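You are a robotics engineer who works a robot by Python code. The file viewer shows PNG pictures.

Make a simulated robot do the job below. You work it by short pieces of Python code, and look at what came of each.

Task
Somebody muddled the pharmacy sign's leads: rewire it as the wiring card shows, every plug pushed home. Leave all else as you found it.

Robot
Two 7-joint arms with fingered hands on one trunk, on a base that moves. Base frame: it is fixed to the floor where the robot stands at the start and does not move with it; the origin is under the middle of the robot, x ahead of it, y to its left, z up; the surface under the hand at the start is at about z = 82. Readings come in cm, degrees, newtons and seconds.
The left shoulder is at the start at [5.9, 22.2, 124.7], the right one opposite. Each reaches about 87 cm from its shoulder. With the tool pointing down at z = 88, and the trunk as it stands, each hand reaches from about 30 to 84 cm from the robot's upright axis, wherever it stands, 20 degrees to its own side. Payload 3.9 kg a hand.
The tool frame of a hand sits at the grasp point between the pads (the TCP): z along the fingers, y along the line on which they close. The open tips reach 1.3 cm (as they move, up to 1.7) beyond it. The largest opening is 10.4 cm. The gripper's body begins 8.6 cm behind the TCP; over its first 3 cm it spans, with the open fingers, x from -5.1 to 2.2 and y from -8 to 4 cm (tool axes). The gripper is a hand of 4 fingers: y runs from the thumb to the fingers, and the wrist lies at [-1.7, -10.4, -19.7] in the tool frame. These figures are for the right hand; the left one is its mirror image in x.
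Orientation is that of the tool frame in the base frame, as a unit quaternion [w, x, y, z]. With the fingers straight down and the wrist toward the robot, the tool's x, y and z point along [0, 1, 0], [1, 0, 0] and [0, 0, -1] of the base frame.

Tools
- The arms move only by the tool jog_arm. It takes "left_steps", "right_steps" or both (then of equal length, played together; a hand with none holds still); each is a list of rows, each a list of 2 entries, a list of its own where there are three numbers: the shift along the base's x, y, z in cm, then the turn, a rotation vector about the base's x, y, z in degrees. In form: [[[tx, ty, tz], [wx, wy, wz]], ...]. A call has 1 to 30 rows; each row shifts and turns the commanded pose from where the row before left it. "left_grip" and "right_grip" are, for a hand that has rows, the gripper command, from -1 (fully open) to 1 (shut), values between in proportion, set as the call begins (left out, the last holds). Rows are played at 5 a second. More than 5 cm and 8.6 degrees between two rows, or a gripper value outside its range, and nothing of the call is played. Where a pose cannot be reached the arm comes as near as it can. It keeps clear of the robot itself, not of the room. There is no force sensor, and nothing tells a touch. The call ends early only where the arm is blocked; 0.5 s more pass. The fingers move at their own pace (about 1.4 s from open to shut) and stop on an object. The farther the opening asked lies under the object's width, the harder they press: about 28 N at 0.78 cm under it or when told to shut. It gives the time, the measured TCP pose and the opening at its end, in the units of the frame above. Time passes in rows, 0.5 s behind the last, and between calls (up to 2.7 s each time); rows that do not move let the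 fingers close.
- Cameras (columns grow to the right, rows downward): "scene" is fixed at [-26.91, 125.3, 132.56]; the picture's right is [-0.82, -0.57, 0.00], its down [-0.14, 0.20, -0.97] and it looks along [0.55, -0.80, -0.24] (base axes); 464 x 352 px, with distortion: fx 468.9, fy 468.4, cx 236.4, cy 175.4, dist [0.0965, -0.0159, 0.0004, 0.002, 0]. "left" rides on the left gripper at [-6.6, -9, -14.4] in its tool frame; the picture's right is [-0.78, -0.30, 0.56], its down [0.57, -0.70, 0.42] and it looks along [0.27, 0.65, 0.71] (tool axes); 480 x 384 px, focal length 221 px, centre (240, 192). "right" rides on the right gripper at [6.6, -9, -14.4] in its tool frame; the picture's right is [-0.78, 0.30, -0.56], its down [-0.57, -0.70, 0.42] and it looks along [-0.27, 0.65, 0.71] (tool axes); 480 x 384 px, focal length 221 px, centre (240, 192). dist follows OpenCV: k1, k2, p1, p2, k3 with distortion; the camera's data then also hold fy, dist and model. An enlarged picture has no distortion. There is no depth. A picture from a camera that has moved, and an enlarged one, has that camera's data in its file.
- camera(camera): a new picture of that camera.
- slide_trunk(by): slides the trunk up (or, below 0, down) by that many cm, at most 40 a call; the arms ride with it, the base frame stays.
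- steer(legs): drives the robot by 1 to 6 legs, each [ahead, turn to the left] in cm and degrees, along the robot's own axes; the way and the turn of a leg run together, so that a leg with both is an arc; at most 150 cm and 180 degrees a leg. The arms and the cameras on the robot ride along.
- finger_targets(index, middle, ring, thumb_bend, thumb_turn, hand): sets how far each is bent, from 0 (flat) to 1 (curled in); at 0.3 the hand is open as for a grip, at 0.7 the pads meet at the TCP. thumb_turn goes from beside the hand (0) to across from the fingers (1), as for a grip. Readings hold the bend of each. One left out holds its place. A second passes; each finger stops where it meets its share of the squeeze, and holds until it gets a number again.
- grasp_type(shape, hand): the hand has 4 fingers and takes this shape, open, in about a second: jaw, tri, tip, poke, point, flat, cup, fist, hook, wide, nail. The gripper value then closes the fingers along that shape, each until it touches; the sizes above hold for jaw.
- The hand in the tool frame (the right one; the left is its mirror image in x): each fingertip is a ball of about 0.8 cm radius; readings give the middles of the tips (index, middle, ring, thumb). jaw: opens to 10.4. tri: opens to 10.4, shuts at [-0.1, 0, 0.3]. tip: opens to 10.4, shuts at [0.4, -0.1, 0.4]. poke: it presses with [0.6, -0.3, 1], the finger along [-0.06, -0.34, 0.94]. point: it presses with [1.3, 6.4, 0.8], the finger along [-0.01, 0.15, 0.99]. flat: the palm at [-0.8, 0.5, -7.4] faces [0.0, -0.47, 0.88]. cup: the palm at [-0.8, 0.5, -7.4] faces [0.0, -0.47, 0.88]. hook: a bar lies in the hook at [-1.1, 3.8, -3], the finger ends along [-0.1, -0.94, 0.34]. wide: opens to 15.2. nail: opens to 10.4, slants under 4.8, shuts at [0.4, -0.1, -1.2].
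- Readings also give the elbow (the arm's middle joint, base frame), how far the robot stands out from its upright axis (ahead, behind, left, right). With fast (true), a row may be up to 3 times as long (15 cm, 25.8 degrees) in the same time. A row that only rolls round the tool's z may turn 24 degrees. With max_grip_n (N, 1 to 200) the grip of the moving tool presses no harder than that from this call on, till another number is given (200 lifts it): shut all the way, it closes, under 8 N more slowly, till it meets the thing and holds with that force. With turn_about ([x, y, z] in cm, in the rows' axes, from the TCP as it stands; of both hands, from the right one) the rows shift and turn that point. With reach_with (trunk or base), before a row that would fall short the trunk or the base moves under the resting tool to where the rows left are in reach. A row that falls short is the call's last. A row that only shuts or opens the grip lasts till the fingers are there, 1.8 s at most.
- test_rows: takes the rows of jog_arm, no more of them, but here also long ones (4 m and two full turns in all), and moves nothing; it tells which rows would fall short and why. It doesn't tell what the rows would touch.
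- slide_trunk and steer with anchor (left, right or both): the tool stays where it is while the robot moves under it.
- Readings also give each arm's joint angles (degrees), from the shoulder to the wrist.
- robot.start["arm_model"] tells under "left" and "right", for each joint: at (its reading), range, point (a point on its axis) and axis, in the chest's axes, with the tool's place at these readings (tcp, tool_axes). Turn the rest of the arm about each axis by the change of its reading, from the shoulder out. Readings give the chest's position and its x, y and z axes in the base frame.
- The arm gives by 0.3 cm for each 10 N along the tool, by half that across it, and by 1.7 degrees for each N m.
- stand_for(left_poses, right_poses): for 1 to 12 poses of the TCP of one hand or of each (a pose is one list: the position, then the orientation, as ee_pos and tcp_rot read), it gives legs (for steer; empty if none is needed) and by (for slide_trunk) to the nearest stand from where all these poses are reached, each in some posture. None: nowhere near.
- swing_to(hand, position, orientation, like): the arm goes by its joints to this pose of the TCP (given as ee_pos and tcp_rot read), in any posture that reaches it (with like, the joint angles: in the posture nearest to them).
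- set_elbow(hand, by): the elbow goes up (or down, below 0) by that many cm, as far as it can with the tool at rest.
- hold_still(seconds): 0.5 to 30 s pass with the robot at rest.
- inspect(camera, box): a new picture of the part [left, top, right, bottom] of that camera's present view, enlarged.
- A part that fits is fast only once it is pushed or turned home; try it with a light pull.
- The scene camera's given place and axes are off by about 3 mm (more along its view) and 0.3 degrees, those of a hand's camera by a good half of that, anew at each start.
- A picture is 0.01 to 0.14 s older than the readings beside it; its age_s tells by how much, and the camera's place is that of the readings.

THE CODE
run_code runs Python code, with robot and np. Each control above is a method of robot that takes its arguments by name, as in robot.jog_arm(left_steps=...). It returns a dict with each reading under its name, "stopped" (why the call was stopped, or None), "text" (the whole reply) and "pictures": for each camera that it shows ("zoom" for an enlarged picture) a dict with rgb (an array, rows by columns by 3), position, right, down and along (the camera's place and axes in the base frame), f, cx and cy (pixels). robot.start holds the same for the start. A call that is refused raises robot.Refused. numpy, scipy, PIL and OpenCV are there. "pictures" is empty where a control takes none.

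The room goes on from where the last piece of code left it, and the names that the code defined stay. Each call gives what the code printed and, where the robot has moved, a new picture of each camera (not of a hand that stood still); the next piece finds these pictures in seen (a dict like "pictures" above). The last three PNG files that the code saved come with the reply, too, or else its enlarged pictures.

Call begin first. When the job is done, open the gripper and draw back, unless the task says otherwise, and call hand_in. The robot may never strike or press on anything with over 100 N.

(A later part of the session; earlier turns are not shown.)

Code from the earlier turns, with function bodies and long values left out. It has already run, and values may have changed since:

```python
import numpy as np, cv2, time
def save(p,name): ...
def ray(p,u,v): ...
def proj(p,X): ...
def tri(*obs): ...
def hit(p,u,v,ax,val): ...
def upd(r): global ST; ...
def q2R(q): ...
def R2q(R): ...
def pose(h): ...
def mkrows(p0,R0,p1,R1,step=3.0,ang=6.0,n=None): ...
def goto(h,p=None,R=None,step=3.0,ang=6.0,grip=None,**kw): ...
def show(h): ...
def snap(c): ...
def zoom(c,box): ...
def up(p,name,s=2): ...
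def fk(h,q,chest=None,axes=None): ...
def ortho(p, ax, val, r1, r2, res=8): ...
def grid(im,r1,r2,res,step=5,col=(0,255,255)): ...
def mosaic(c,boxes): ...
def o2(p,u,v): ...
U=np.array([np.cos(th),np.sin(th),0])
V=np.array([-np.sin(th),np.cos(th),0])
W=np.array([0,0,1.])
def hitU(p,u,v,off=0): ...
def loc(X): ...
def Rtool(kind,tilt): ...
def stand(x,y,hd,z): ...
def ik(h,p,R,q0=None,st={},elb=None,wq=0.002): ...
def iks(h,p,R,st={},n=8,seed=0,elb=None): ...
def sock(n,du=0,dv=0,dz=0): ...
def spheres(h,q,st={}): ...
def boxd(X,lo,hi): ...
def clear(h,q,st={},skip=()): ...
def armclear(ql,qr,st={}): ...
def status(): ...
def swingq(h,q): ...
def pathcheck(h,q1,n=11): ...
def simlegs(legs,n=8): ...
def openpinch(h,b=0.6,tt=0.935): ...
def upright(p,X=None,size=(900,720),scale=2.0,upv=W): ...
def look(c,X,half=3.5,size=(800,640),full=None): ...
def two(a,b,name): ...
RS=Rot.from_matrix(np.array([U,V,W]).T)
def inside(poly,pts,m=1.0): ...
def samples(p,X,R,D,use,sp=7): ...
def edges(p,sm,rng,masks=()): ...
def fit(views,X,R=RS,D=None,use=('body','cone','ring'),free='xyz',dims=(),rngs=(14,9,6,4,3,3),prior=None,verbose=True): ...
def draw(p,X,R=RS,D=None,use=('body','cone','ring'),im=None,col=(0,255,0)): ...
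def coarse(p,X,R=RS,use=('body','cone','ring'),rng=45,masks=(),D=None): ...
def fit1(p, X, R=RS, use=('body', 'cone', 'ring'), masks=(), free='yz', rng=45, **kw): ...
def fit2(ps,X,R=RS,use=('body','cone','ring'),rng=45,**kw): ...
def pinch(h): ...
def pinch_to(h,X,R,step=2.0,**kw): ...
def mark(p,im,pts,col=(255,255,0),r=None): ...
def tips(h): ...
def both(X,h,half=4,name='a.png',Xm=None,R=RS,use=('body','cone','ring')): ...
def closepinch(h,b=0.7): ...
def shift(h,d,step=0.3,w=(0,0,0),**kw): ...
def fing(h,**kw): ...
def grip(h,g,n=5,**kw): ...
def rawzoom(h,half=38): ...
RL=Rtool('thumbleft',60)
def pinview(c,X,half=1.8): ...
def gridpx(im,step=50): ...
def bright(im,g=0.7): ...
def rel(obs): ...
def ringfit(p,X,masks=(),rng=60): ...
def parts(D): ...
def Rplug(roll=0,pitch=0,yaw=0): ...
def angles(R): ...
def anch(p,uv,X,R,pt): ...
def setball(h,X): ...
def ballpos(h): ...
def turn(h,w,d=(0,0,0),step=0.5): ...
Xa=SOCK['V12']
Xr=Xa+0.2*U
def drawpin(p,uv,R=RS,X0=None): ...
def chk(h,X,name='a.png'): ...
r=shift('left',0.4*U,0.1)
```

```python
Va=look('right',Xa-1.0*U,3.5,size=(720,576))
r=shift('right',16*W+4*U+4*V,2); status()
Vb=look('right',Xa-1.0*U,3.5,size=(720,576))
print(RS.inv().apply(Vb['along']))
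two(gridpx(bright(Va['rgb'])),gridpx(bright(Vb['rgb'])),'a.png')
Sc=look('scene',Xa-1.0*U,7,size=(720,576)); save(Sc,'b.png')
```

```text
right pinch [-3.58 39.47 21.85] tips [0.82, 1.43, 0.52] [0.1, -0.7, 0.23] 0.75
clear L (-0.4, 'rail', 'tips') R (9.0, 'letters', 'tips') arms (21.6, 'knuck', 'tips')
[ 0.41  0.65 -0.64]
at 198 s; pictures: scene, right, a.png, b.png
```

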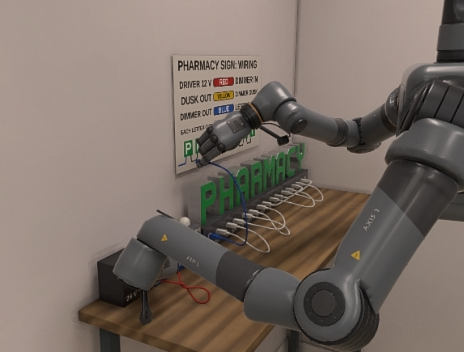

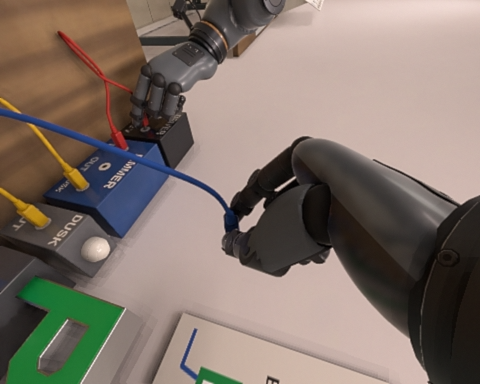

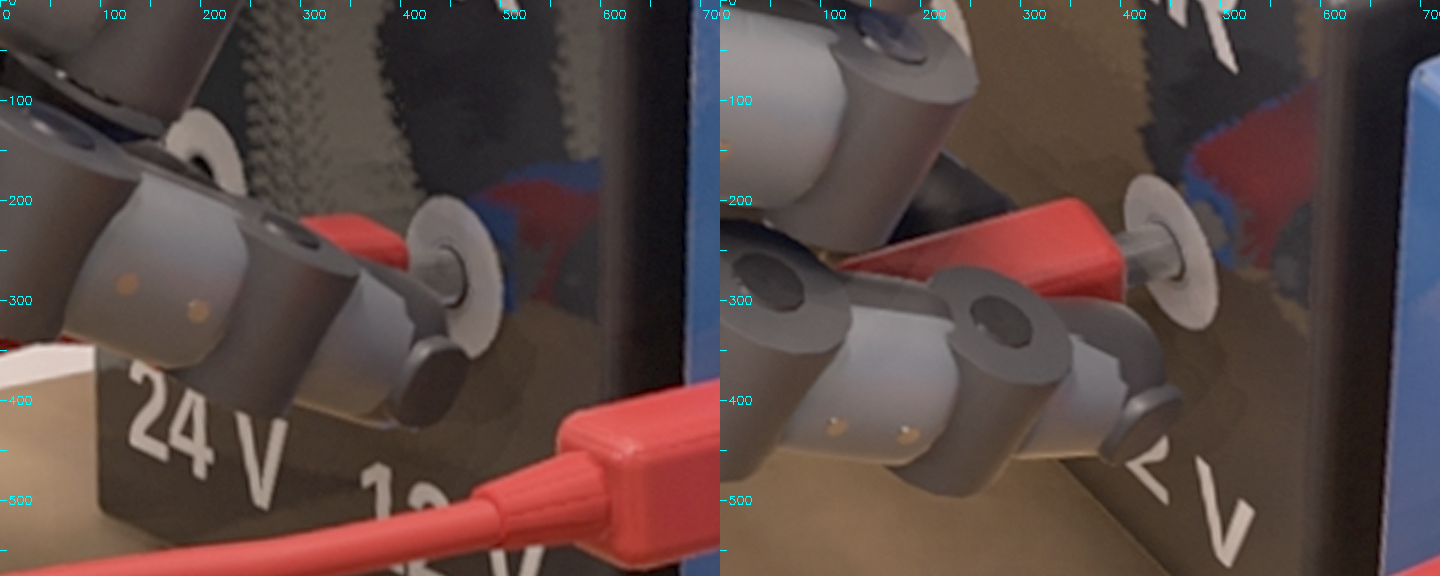

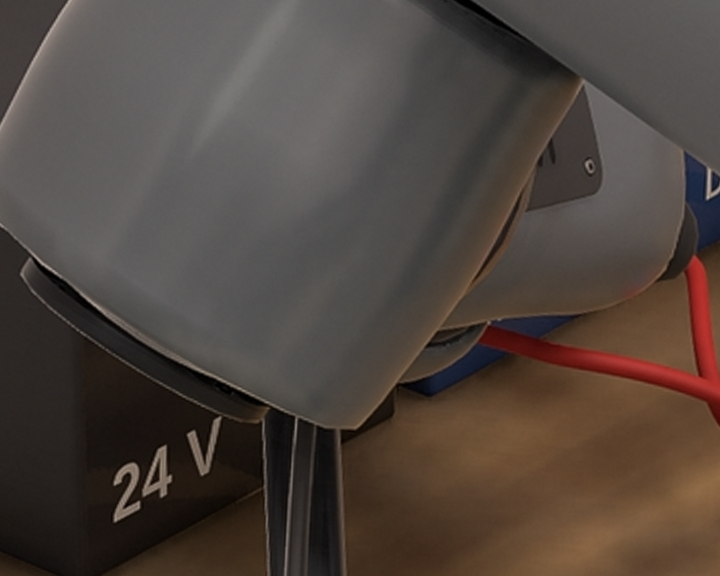

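```python
def lineplane(p,a,b):
    n=np.cross(ray(p,*a)[1],ray(p,*b)[1]); return n/np.linalg.norm(n)
def axis_from(lines):
    N=np.array([lineplane(*l) for l in lines]); d=np.linalg.svd(N)[2][-1]; d=d*np.sign(d@U)
    a=RS.inv().apply(d); print('yaw',np.degrees(np.arctan2(a[1],a[0])).round(1),'pitch_down',np.degrees(-np.arcsin(a[2])).round(1),'res',np.degrees(N@d).round(1)); return d
Vh=look('right',Xa-1.0*U,1.8,size=(720,576))
La=look('left',Xa-2.6*U,1.8,size=(720,576))
two(gridpx(bright(Vh['rgb'])),gridpx(bright(La['rgb'])),'a.png')
R0=Rplug(0,4,-6); X0=Xa+0.25*U-R0.apply([0.75,0,0])
Y=ringfit(Vh,Xa); Xh=X0+(Y-Xa)
two(draw(Vh,Xh,R0,use=('body','pin'),im=bright(Vh['rgb'])),draw(La,X0,R0,use=('body','cone'),im=bright(La['rgb'])),'b.png')
```

```text
fit loc [ 0.05 58.41 -0.39] rot [0. 0. 0.] n 73 med 0.46 {}
at 198 s; pictures: a.png, b.png
```

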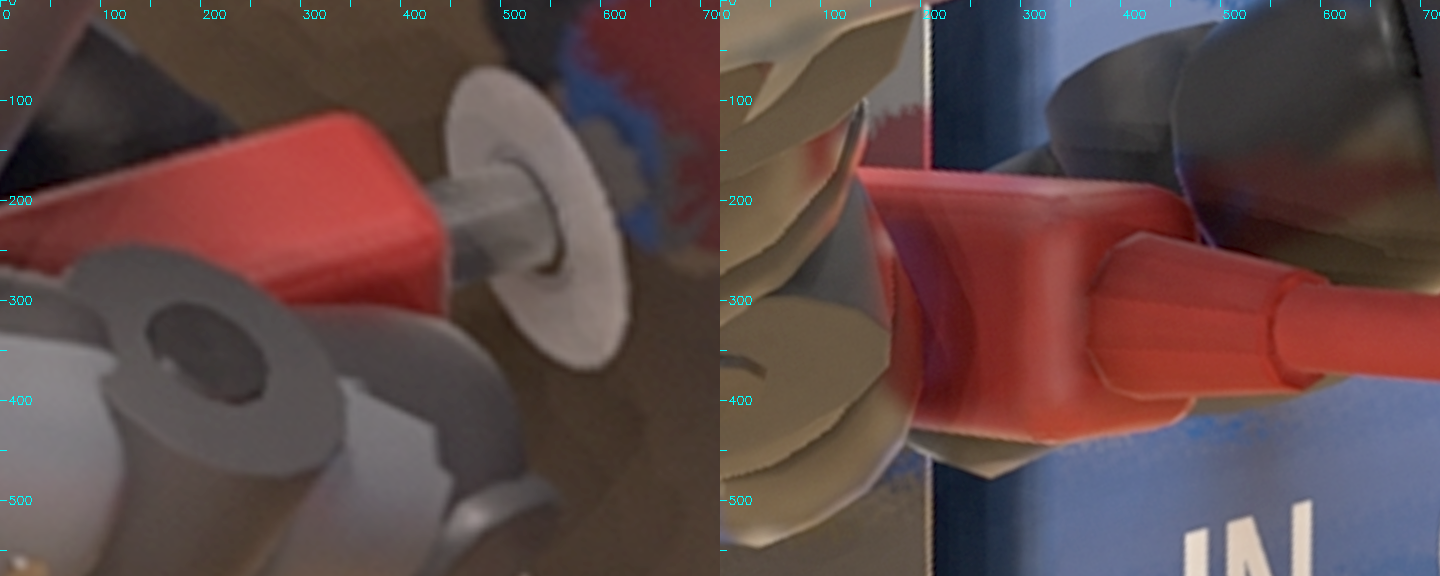

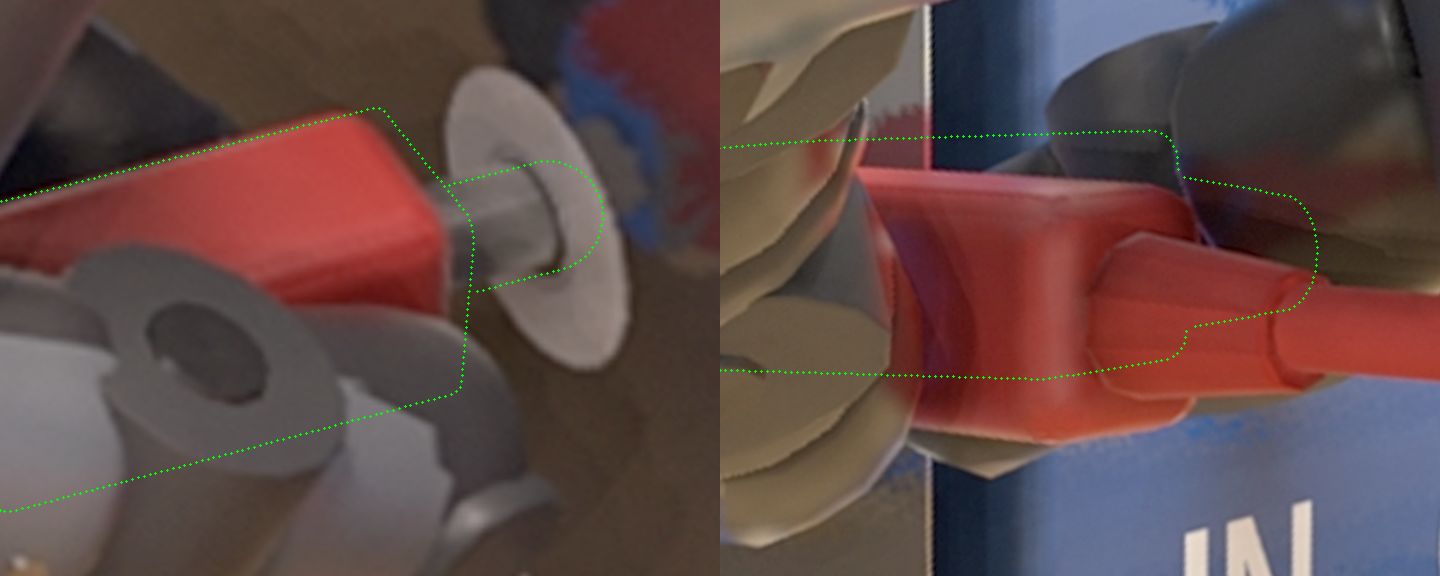

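```python
r=shift('left',-0.45*U,0.15)
setball('left',Xa+0.05*U)
r=turn('left',6*W,-0.1*V)
Vh0=look('right',Xa-0.6*U,1.8,size=(720,576))
r=shift('left',0.3*U,0.1)
Vh=look('right',Xa-0.6*U,1.8,size=(720,576))
two(gridpx(bright(Vh0['rgb'])),gridpx(bright(Vh['rgb'])),'a.png')
```

```text
left pinch [-0.73 59.61 -0.16] tips [-0.87, 2.54, 0.67] [-1.3, 0.17, -0.33] 0.95
ball in tool [-0.23  0.96  1.44]
left ball [ 0.09 58.24 -0.12] [-0.87, 2.54, 0.67] [-1.3, 0.17, -0.33] 0.94
left pinch [-0.89 59.48 -0.21] tips [-0.87, 2.54, 0.67] [-1.3, 0.17, -0.33] 0.95
at 201 s; pictures: scene, left, a.png
```

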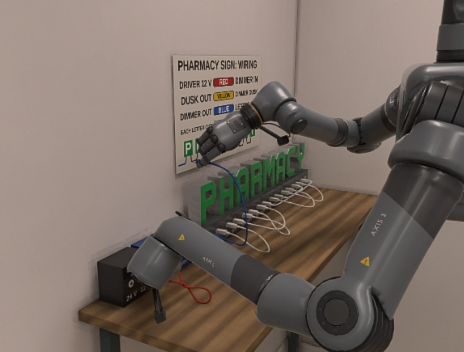

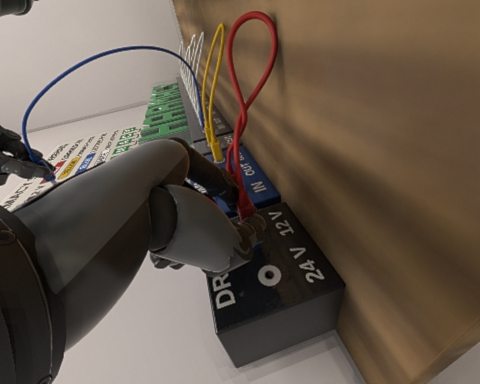

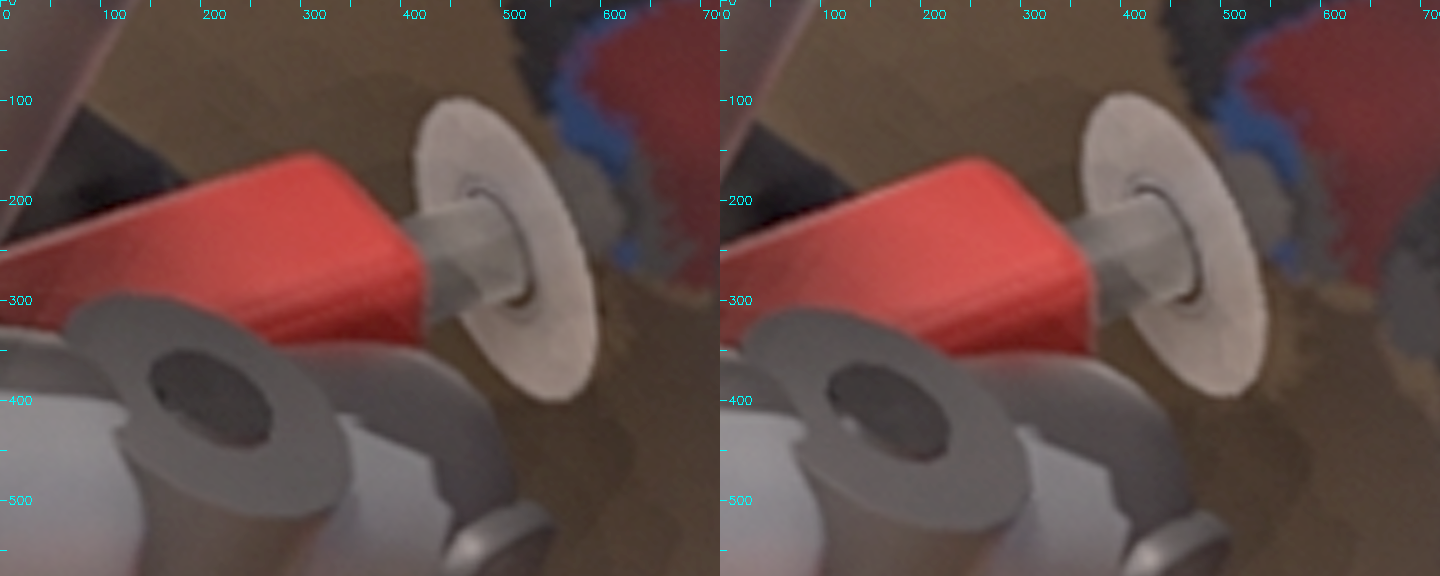

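```python
def redmask(p):
    a=p['rgb'].astype(float); m=(a[...,0]>1.7*a[...,1])&(a[...,0]>1.7*a[...,2])&(a[...,0]>70)
    n,lab,st,_=cv2.connectedComponentsWithStats(m.astype(np.uint8)); 
    k=1+np.argmax([s[4] if s[0]<30 else 0 for s in st[1:]]); return lab==k
def track(p):
    Y=fit1(p,Xa,use=('ring',),rng=70,verbose=False)[0]; c=proj(p,Y+0.2*U)
    m=redmask(p); ys,xs=np.where(m); return np.array([xs.max()-c[0],ys.min()-c[1]])
print(track(Vh0),track(Vh))
L=[]
for i in range(6):
    r=upd(robot.jog_arm(left_steps=[[(-0.15*U).tolist(),[0,0,0]]]))
    p=look('right',Xa-0.6*U,1.8,size=(720,576)); L.append(p); print(i,track(p),loc(pinch('left')))
two(gridpx(bright(L[2]['rgb'])),gridpx(bright(L[5]['rgb'])),'a.png')
```

```text
[ -78.85 -100.55] [-80.14 -92.45]
0 [-79.56 -90.58] [-0.93 59.46 -0.17]
1 [-78.13 -95.18] [-0.8  59.49 -0.21]
2 [-89.6  -94.07] [-1.04 59.58 -0.22]
3 [-111.69  -83.87] [-1.19 59.39 -0.1 ]
4 [-193.76  -93.  ] [-1.52 59.73 -0.12]
5 [-214.77  -86.68] [-1.54 59.75 -0.16]
at 204 s; pictures: scene, left, a.png
```

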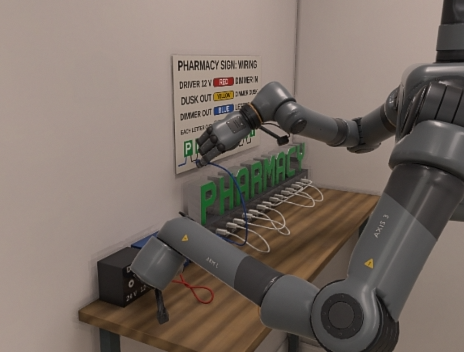

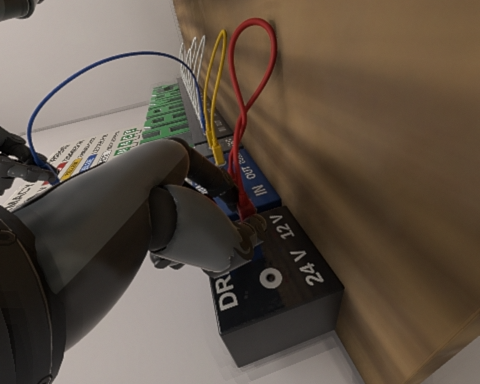

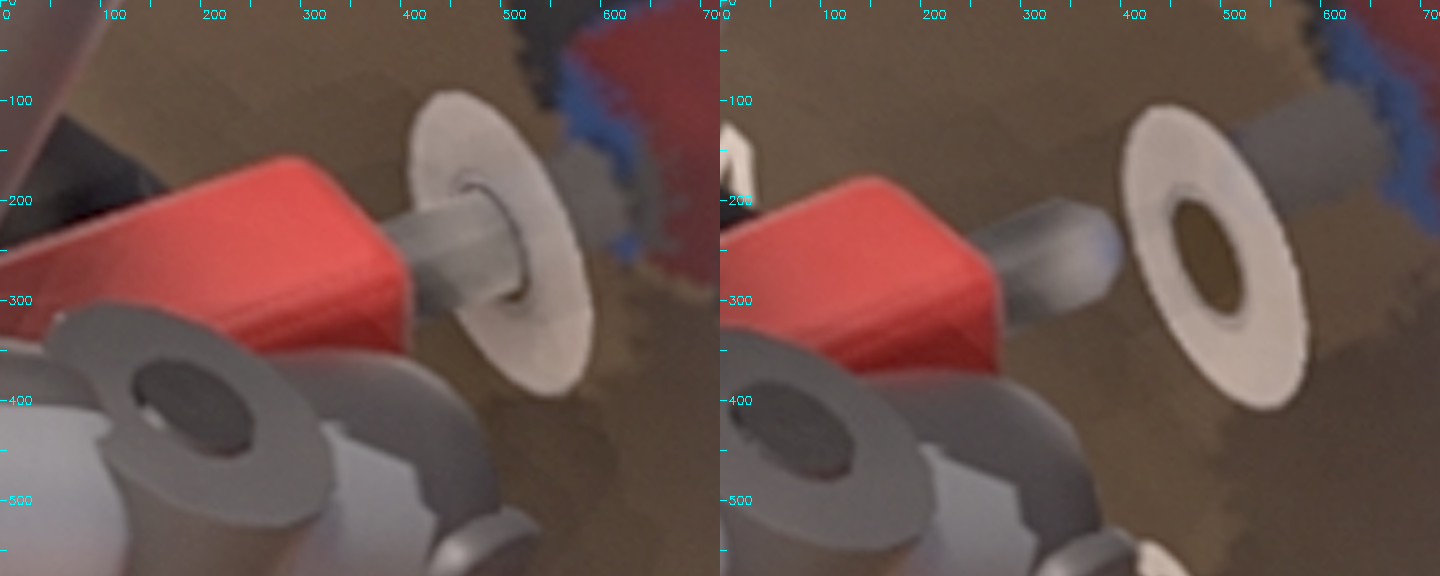

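```python
Vb=L[5]
r=shift('right',-16*W-4*U-4*V,2)
Va=pinview('right',Xa-0.6*U)
two(gridpx(bright(Va['rgb'])),gridpx(bright(Vb['rgb'])),'a.png')
```

```text
right pinch [-7.54 35.74  5.99] tips [0.82, 1.43, 0.52] [0.1, -0.7, 0.23] 0.75
at 207 s; pictures: scene, right, a.png
```

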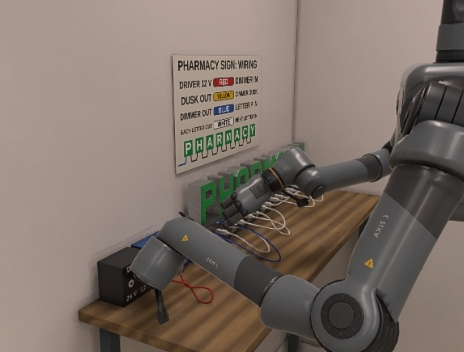

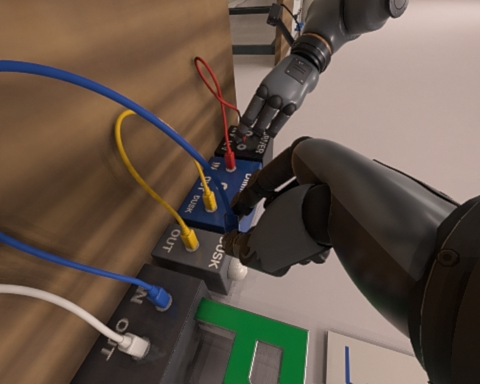

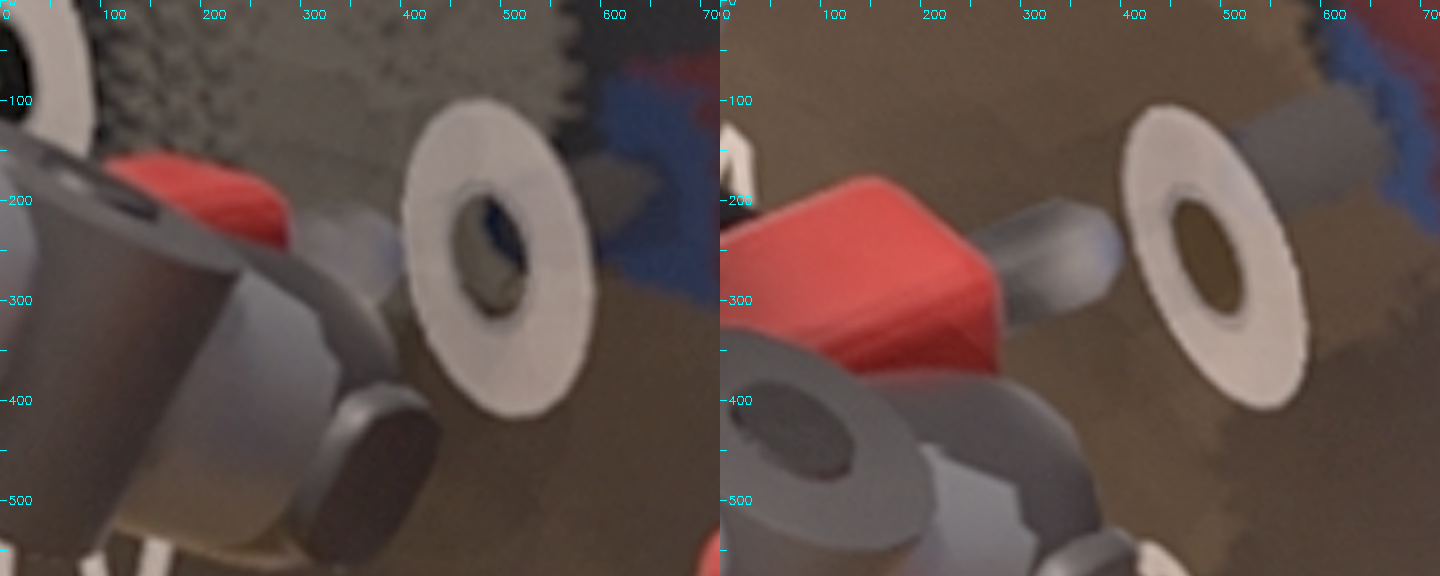

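```python
e=rel([(Va,(498,257),(352,257),Xr),(Vb,(495,257),(346,255),Xr)]); print(e)
r=shift('left',-e[1]*V-e[2]*W,0.1)
Va=pinview('right',Xa-0.6*U)
r=shift('right',16*W+4*U+4*V,2)
Vb=pinview('right',Xa-0.6*U)
two(gridpx(bright(Va['rgb'])),gridpx(bright(Vb['rgb'])),'a.png')
```

```text
res [0.006, 0.006]
[-0.62  0.41  0.01]
left pinch [-1.53 59.25 -0.09] tips [-0.92, 2.35, 0.7] [-1.3, 0.17, -0.33] 0.93
right pinch [-3.8  39.46 21.97] tips [0.82, 1.43, 0.52] [0.1, -0.7, 0.23] 0.75
at 211 s; pictures: scene, right, left, a.png
```

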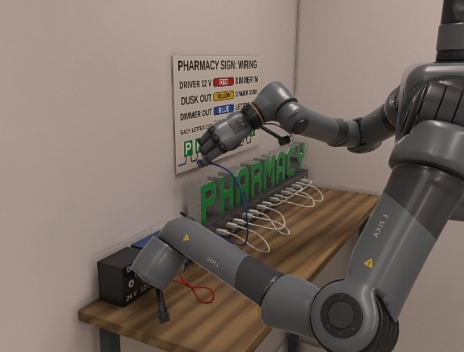

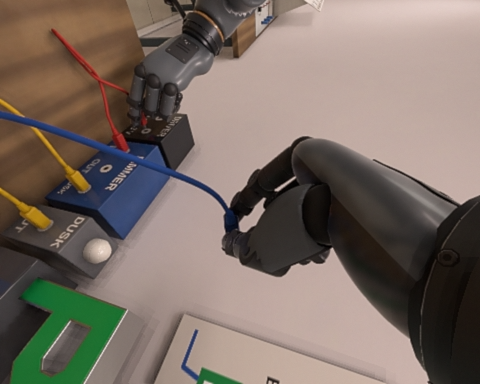

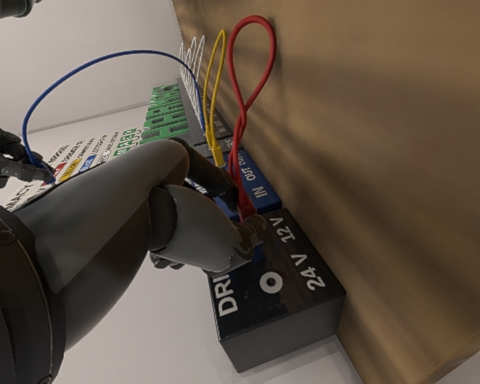

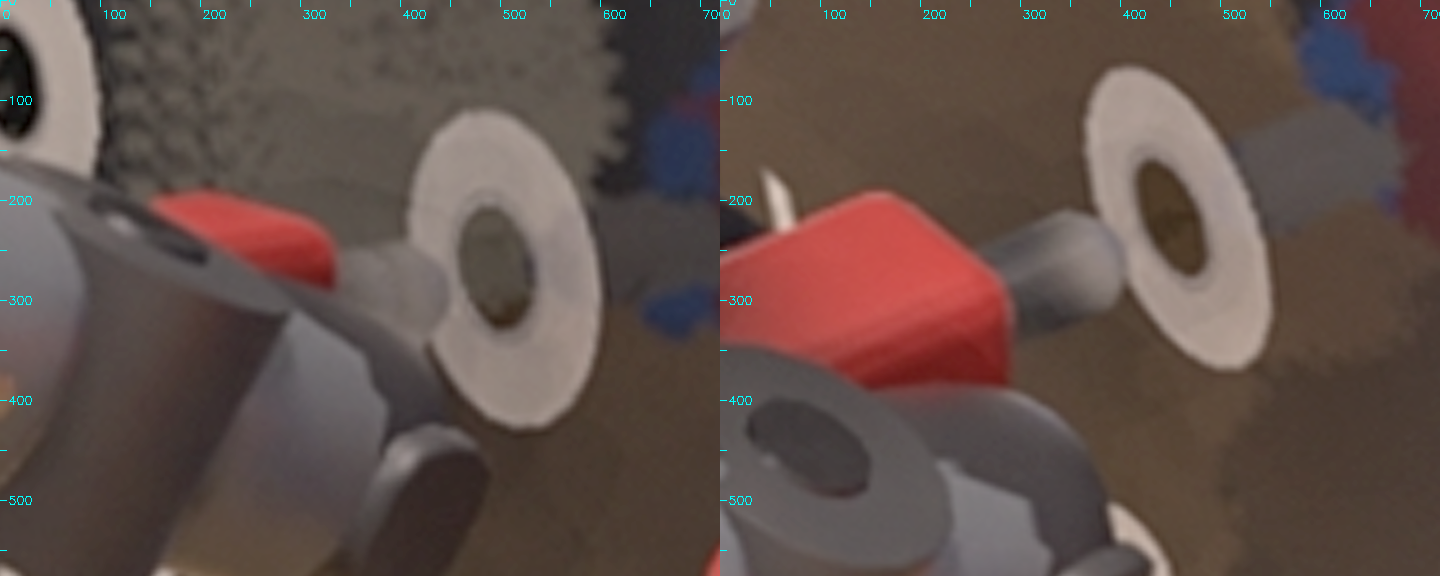

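```python
e=rel([(Va,(505,269),(398,294),Xr),(Vb,(458,218),(352,267),Xr)]); print(e)
print(track(Vb)); L=[]
r=shift('left',0.45*U-e[1]*V-e[2]*W,0.1)
for i in range(5):
    r=upd(robot.jog_arm(left_steps=[[(0.075*U).tolist(),[0,0,0]]]*2))
    p=look('right',Xa-0.6*U,1.8,size=(720,576)); L.append(p); print(i,track(p),loc(pinch('left')),r['left_width'])
two(gridpx(bright(L[1]['rgb'])),gridpx(bright(L[-1]['rgb'])),'a.png')
```

```text
res [0.009, 0.009]
[-0.65  0.   -0.02]
[-167.44  -31.58]
left pinch [-1.17 59.18 -0.32] tips [-0.92, 2.35, 0.7] [-1.3, 0.17, -0.33] 0.93
0 [-92.81 -63.81] [-1.21 59.39 -0.12] 0.93
1 [-76.14 -70.  ] [-0.95 59.21 -0.22] 0.93
2 [-49.93 -82.54] [-0.75 59.32 -0.15] 0.93
3 [-49.55 -82.05] [-0.72 59.29 -0.16] 0.93
4 [-40.9  -82.44] [-0.62 59.34 -0.21] 0.93
at 215 s; pictures: scene, left, a.png
```

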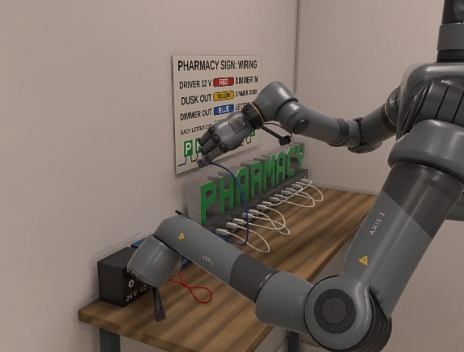

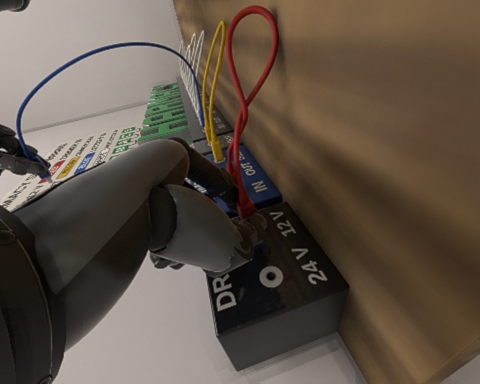

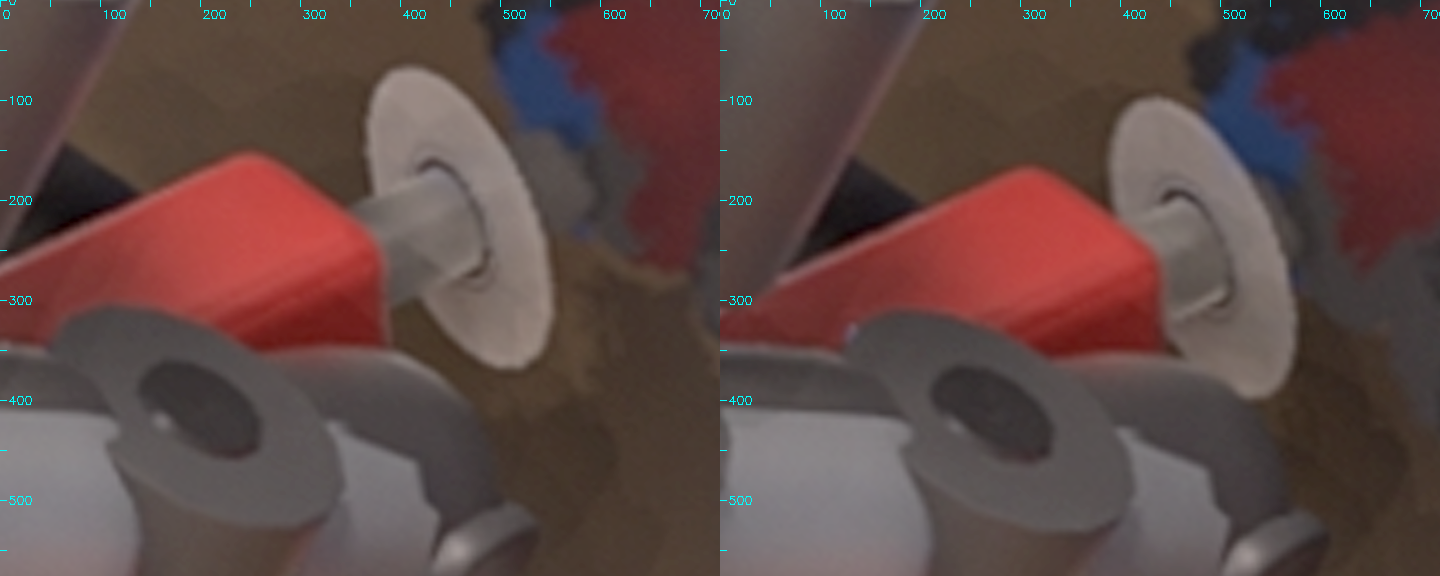

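```python
for i in range(2):
    r=upd(robot.jog_arm(left_steps=[[(0.075*U).tolist(),[0,0,0]]]*2))
    p=look('right',Xa-0.6*U,1.8,size=(720,576)); L.append(p); print(i,track(p),loc(pinch('left')),r['left_width'],r['left_fingertips'][0],r['left_fingertips'][3])
Vh=look('right',Xa-1.0*U,3.2,size=(720,576))
two(gridpx(bright(Vh['rgb'])),gridpx(bright(L[-1]['rgb'])),'a.png')
```

```text
0 [-32.21 -86.7 ] [-0.54 59.24 -0.16] 0.93 [-0.92, 2.35, 0.7] [-1.39, 0.31, -0.29]
1 [-25.58 -84.85] [-0.49 59.24 -0.16] 0.93 [-0.92, 2.35, 0.7] [-1.33, 0.29, -0.38]
at 216 s; pictures: scene, a.png
```

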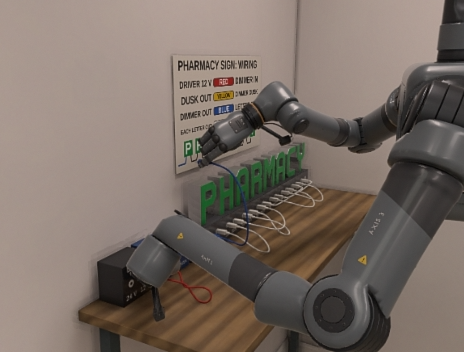

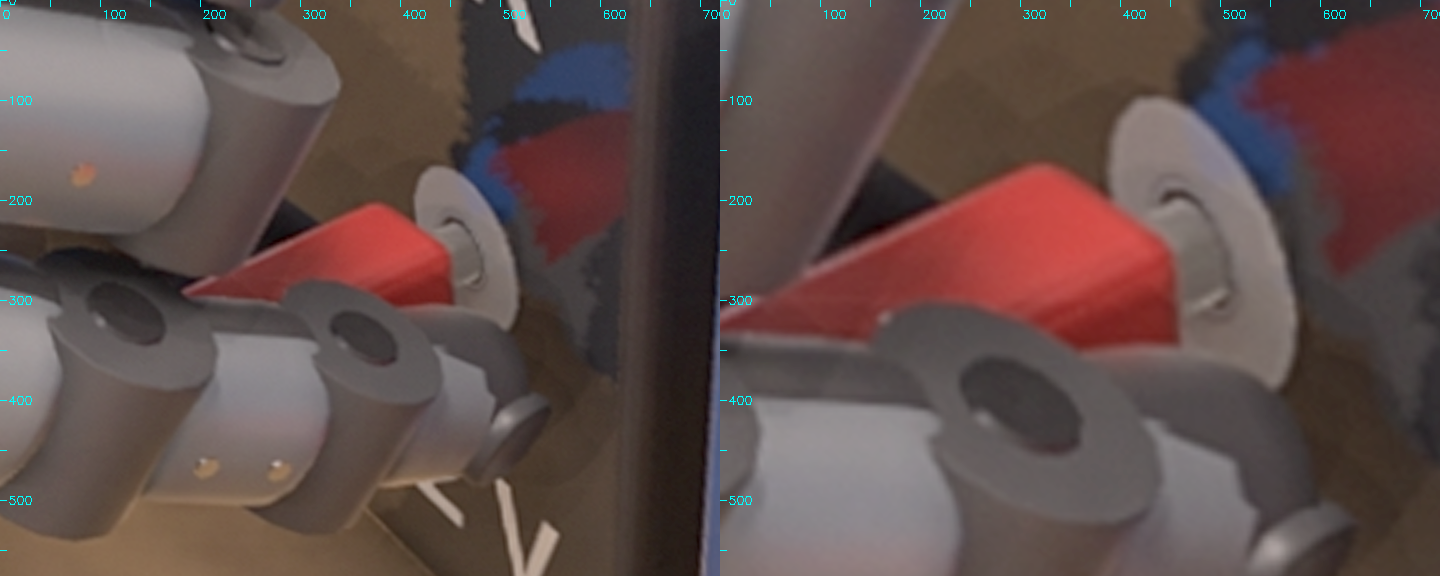

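```python
r=shift('left',-0.5*U,0.15)
p=look('right',Xa-0.6*U,1.8,size=(720,576)); print(track(p))
fing('left',index=0.5,thumb_bend=0.63)
p=look('right',Xa-0.6*U,1.8,size=(720,576)); print(track(p))
La=look('left',Xa-1.8*U,3,size=(720,576))
two(gridpx(bright(p['rgb'])),gridpx(bright(La['rgb'])),'a.png')
```

```text
left pinch [-0.52 59.27 -0.12] tips [-0.92, 2.35, 0.7] [-1.39, 0.29, -0.32] 0.94
[-25.48 -91.57]
{'index': 0.5, 'thumb_bend': 0.63} [0.5, 0.95, 0.97, 0.58, 0.92] [-1.01, 3.07, 0.67] [-1.15, -2.02, 0.07] 3.69 pinch [-0.84 59.29 -0.14]
[-22.23 -93.68]
at 219 s; pictures: scene, left, a.png
```

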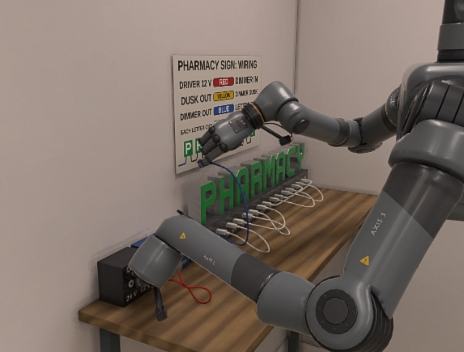

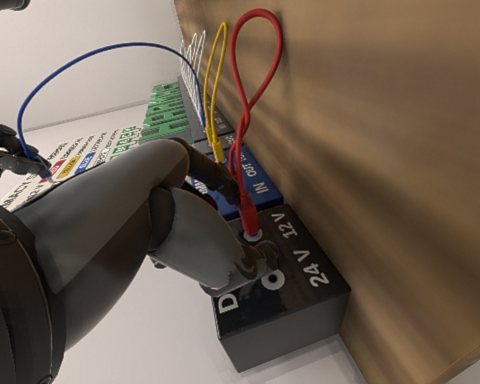

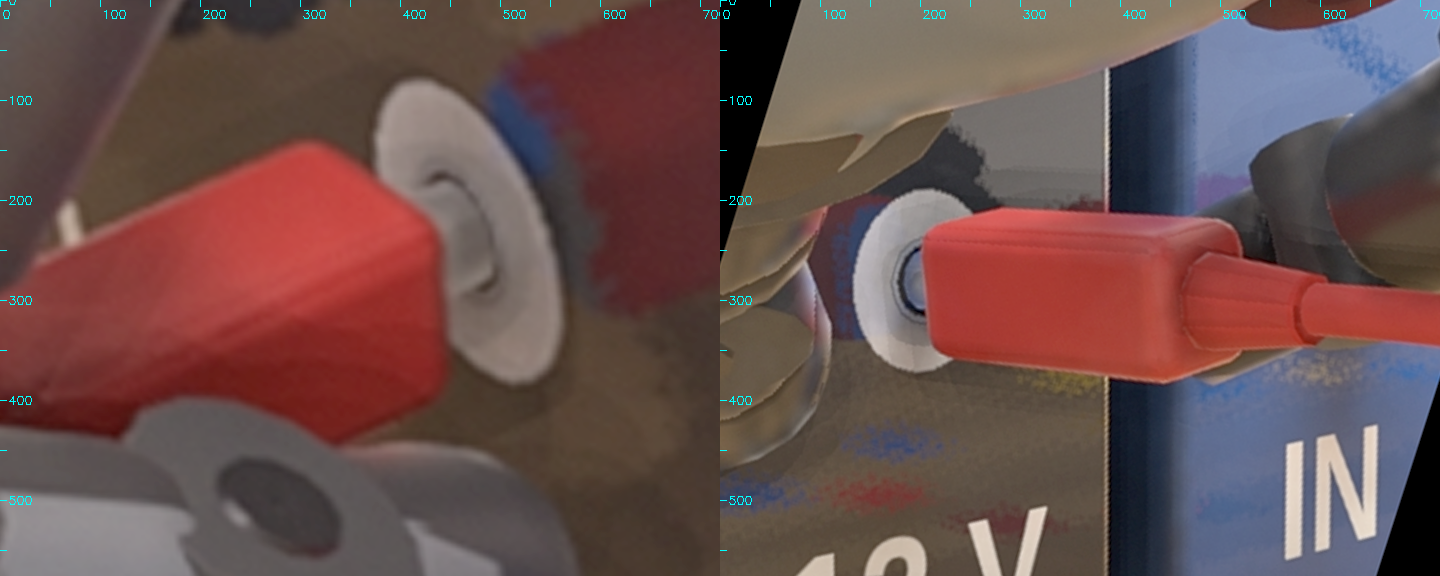

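```python
r=shift('left',-1.6*U-0.45*V,0.3,max_grip_n=200)
fing('left',index=0.58,thumb_bend=0.6,thumb_turn=0.935)
r=pinch_to('left',Xa-2.35*U-0.1*V,RL,step=0.4,ang=2); print(loc(pinch('left')))
La=look('left',Xa-1.8*U,3,size=(720,576)); p=look('right',Xa-1.8*U,3,size=(720,576))
two(gridpx(mark(p,bright(p['rgb']),tips('left'),r=0.8)),gridpx(mark(La,bright(La['rgb']),tips('left'),r=0.8)),'a.png')
```

```text
left pinch [-2.24 58.93 -0.23] tips [-0.97, 3.43, 0.34] [-0.99, -2.47, 0.3] 4.41
{'index': 0.58, 'thumb_bend': 0.6, 'thumb_turn': 0.935} [0.56, 0.95, 0.97, 0.59, 0.95] [-0.93, 2.49, 0.37] [-0.91, -2.31, 0.28] 3.26 pinch [-2.22 58.91 -0.23]
[-2.12 58.07 -0.17]
at 223 s; pictures: scene, left, a.png
```

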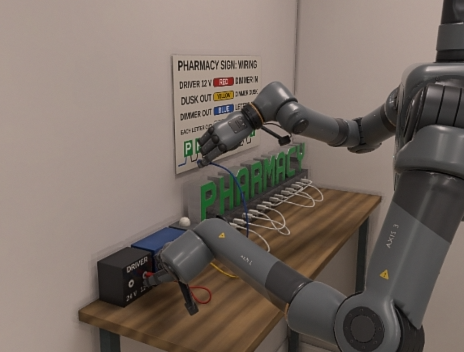

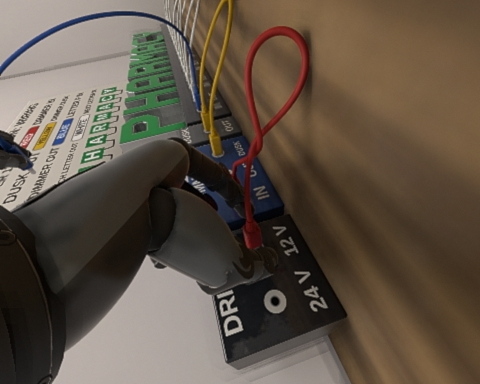

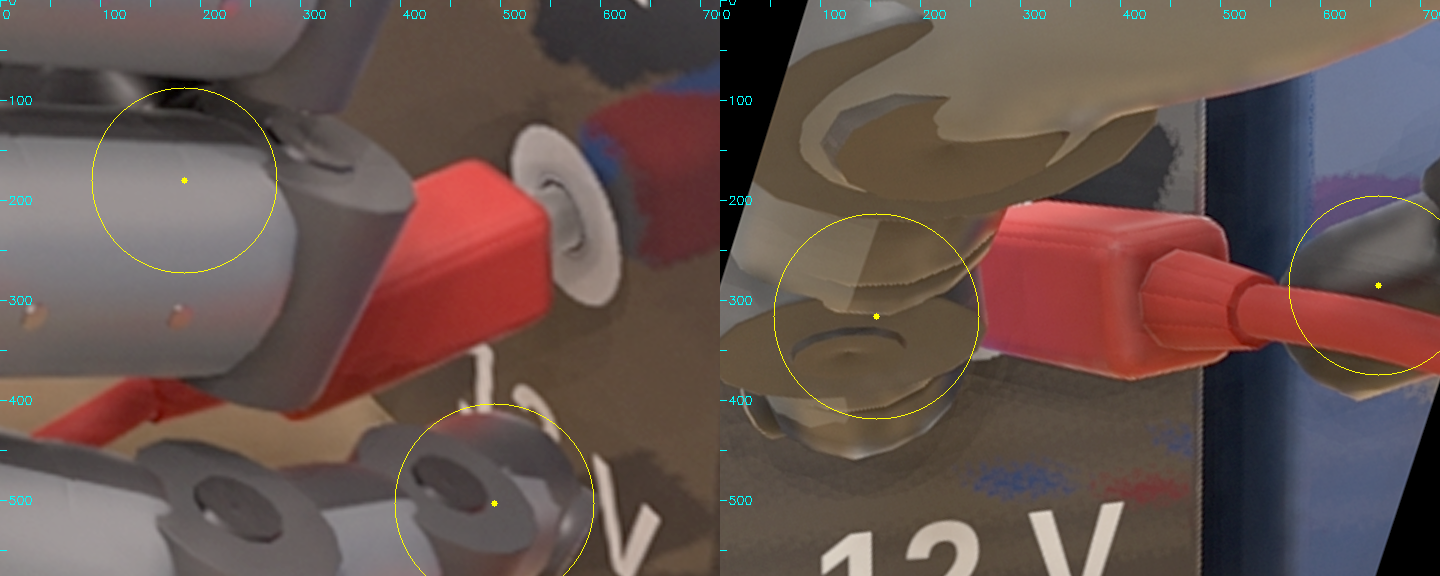

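```python
r=shift('left',0.08*W+0.1*V,0.1)
fing('left',index=0.68,thumb_bend=0.68)
fing('left',index=0.61,thumb_bend=0.61)
r=shift('left',-1.9*U,0.3)
La=look('left',Xa-1.8*U,3,size=(720,576)); p=look('right',Xa-1.8*U,3,size=(720,576))
X1,R1,_=fit1(La,Xa-0.3*U,Rplug(0,0,2),use=('body','cone'),free='yzrpw',masks=[[(0,0),(720,0),(720,130),(330,200),(330,576),(0,576)]])
two(gridpx(mark(p,bright(p['rgb']),tips('left'),r=0.8)),gridpx(mark(La,draw(La,X1,R1,use=('body','cone'),im=bright(La['rgb'])),tips('left'),r=0.8)),'a.png')
```

```text
left pinch [-2.11 58.19 -0.21] tips [-0.93, 2.49, 0.37] [-0.91, -2.31, 0.28] 3.27
{'index': 0.68, 'thumb_bend': 0.68} [0.68, 0.95, 0.97, 0.68, 0.96] [-0.74, 1.03, 0.4] [-0.82, -1.44, 0.38] 0.99 pinch [-2.08 58.18 -0.23]
{'index': 0.61, 'thumb_bend': 0.61} [0.61, 0.95, 0.97, 0.61, 0.95] [-0.9, 1.96, 0.39] [-0.88, -2.23, 0.43] 2.74 pinch [-2.12 58.22 -0.22]
left pinch [-4.16 58.12  0.16] tips [-0.9, 1.96, 0.39] [-0.96, -2.29, 0.29] 2.64
fit loc [-0.25 57.94 -0.23] rot [-10.5   0.7   1.4] n 62 med 0.63 {}
at 227 s; pictures: scene, left, a.png
```

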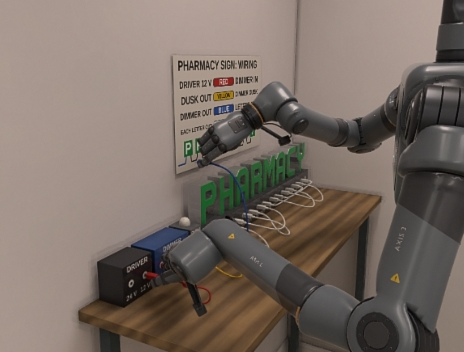

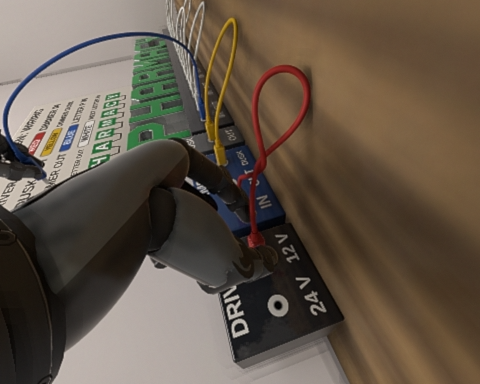

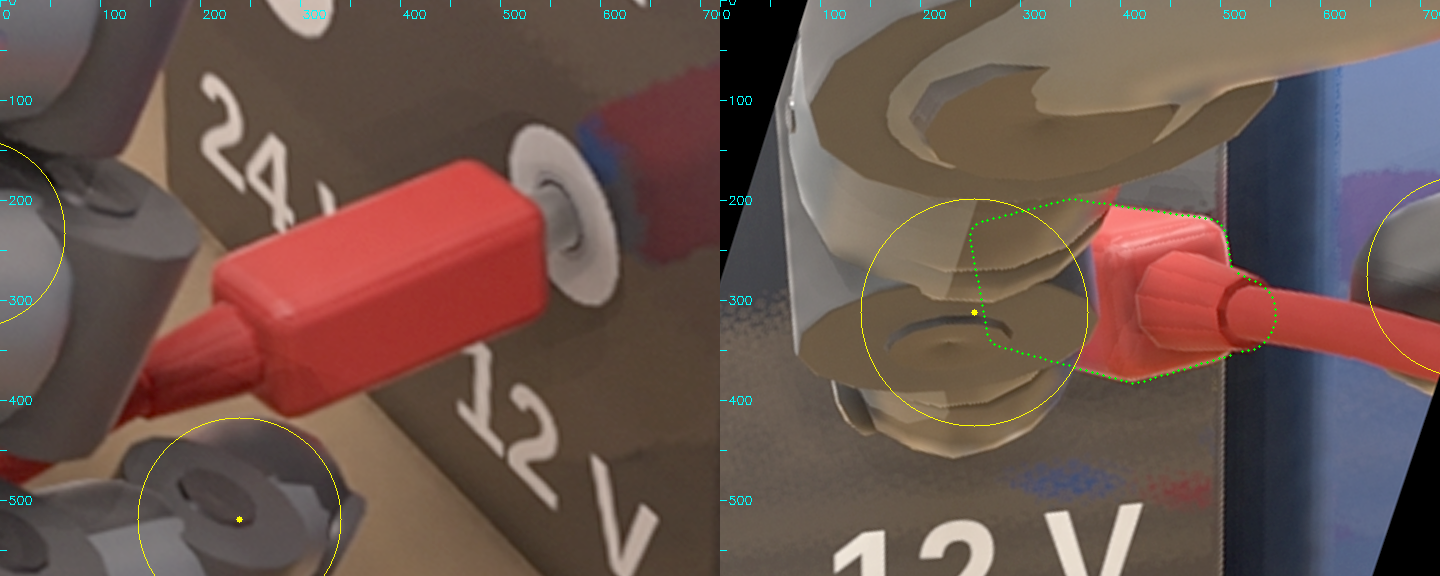

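```python
fing('left',index=0.70,thumb_bend=0.70)
L=[]
for i in range(5):
    r=upd(robot.jog_arm(left_steps=[[(0.1*U).tolist(),[0,0,0]]]*(3 if i<3 else 2)))
    p=look('right',Xa-0.6*U,1.8,size=(720,576)); L.append(p); print(i,track(p),loc(pinch('left')),r['left_width'],r['left_fingertips'][0],r['left_fingertips'][3])
La=look('left',Xa-2.2*U,3,size=(720,576)); p=look('right',Xa-1.8*U,3,size=(720,576))
two(gridpx(bright(p['rgb'])),gridpx(bright(La['rgb'])),'a.png')
```

```text
{'index': 0.7, 'thumb_bend': 0.7} [0.7, 0.95, 0.97, 0.69, 0.96] [-0.73, 0.73, 0.37] [-0.81, -1.22, 0.46] 0.36 pinch [-4.17 58.1   0.13]
0 [-20.08 -88.21] [-3.89 58.16  0.04] 0.39 [-0.83, 1.25, 0.38] [-0.93, -0.66, 0.27]
1 [-19.92 -84.08] [-3.83 58.23 -0.01] 0.38 [-0.83, 1.25, 0.38] [-0.93, -0.66, 0.27]
2 [-10.33 -77.47] [-3.48 58.27 -0.16] 0.42 [-0.83, 1.25, 0.38] [-0.98, -0.71, 0.25]
3 [  7.51 -75.69] [-3.4  58.07 -0.16] 0.52 [-0.78, 1.25, 0.45] [-1.02, -0.84, 0.32]
4 [  5.91 -75.01] [-3.43 58.19  0.07] 0.42 [-0.85, 1.46, 0.53] [-1.02, -0.56, 0.23]
at 233 s; pictures: scene, left, a.png
```

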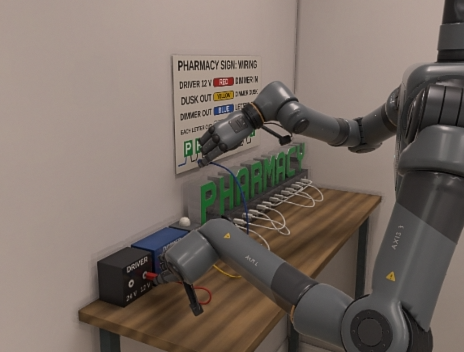

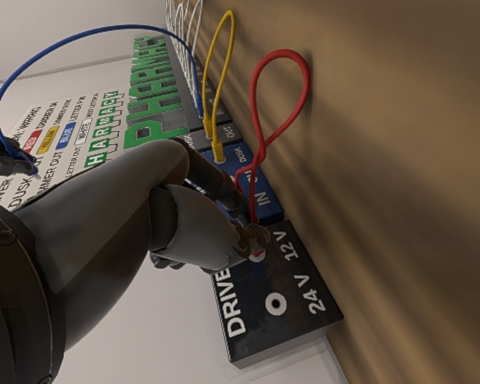

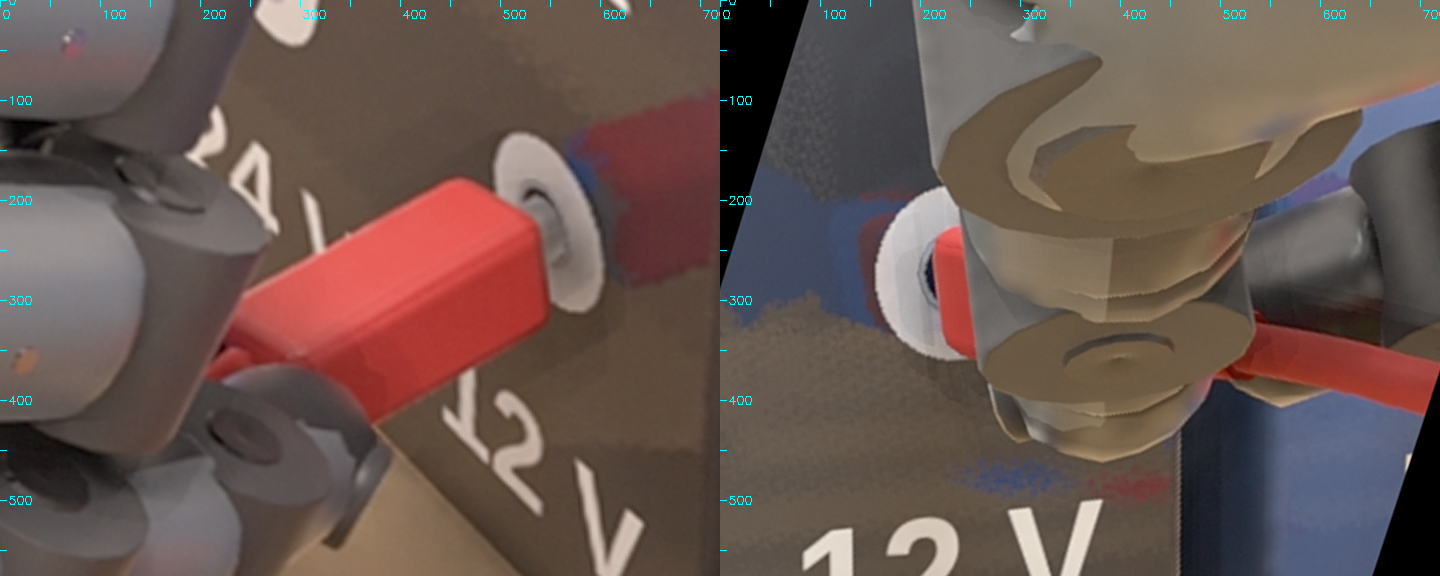

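```python
for i in range(3):
    r=upd(robot.jog_arm(left_steps=[[(0.075*V+0.025*W).tolist(),[0,0,0]]]*2))
    p=look('right',Xa-0.6*U,1.8,size=(720,576)); L.append(p); print(i,track(p),loc(pinch('left')),r['left_width'],r['left_fingertips'][0],r['left_fingertips'][3])
La=look('left',Xa-2.2*U,3,size=(720,576)); p=look('right',Xa-1.8*U,3,size=(720,576))
Y=ringfit(p,Xa)
two(gridpx(draw(p,Y,im=bright(p['rgb']))),gridpx(bright(La['rgb'])),'a.png')
```

```text
0 [  3.2  -79.94] [-3.43 58.23  0.12] 0.42 [-0.85, 1.46, 0.53] [-1.02, -0.56, 0.23]
1 [  1.54 -82.86] [-3.34 58.24  0.1 ] 0.44 [-0.85, 1.46, 0.53] [-1.02, -0.56, 0.23]
2 [  2.47 -98.89] [-3.14 58.52  0.1 ] 0.45 [-0.72, 1.48, 0.55] [-1.0, -0.43, 0.21]
fit loc [ 0.05 58.33 -0.41] rot [0. 0. 0.] n 47 med 0.42 {}
at 235 s; pictures: scene, a.png
```

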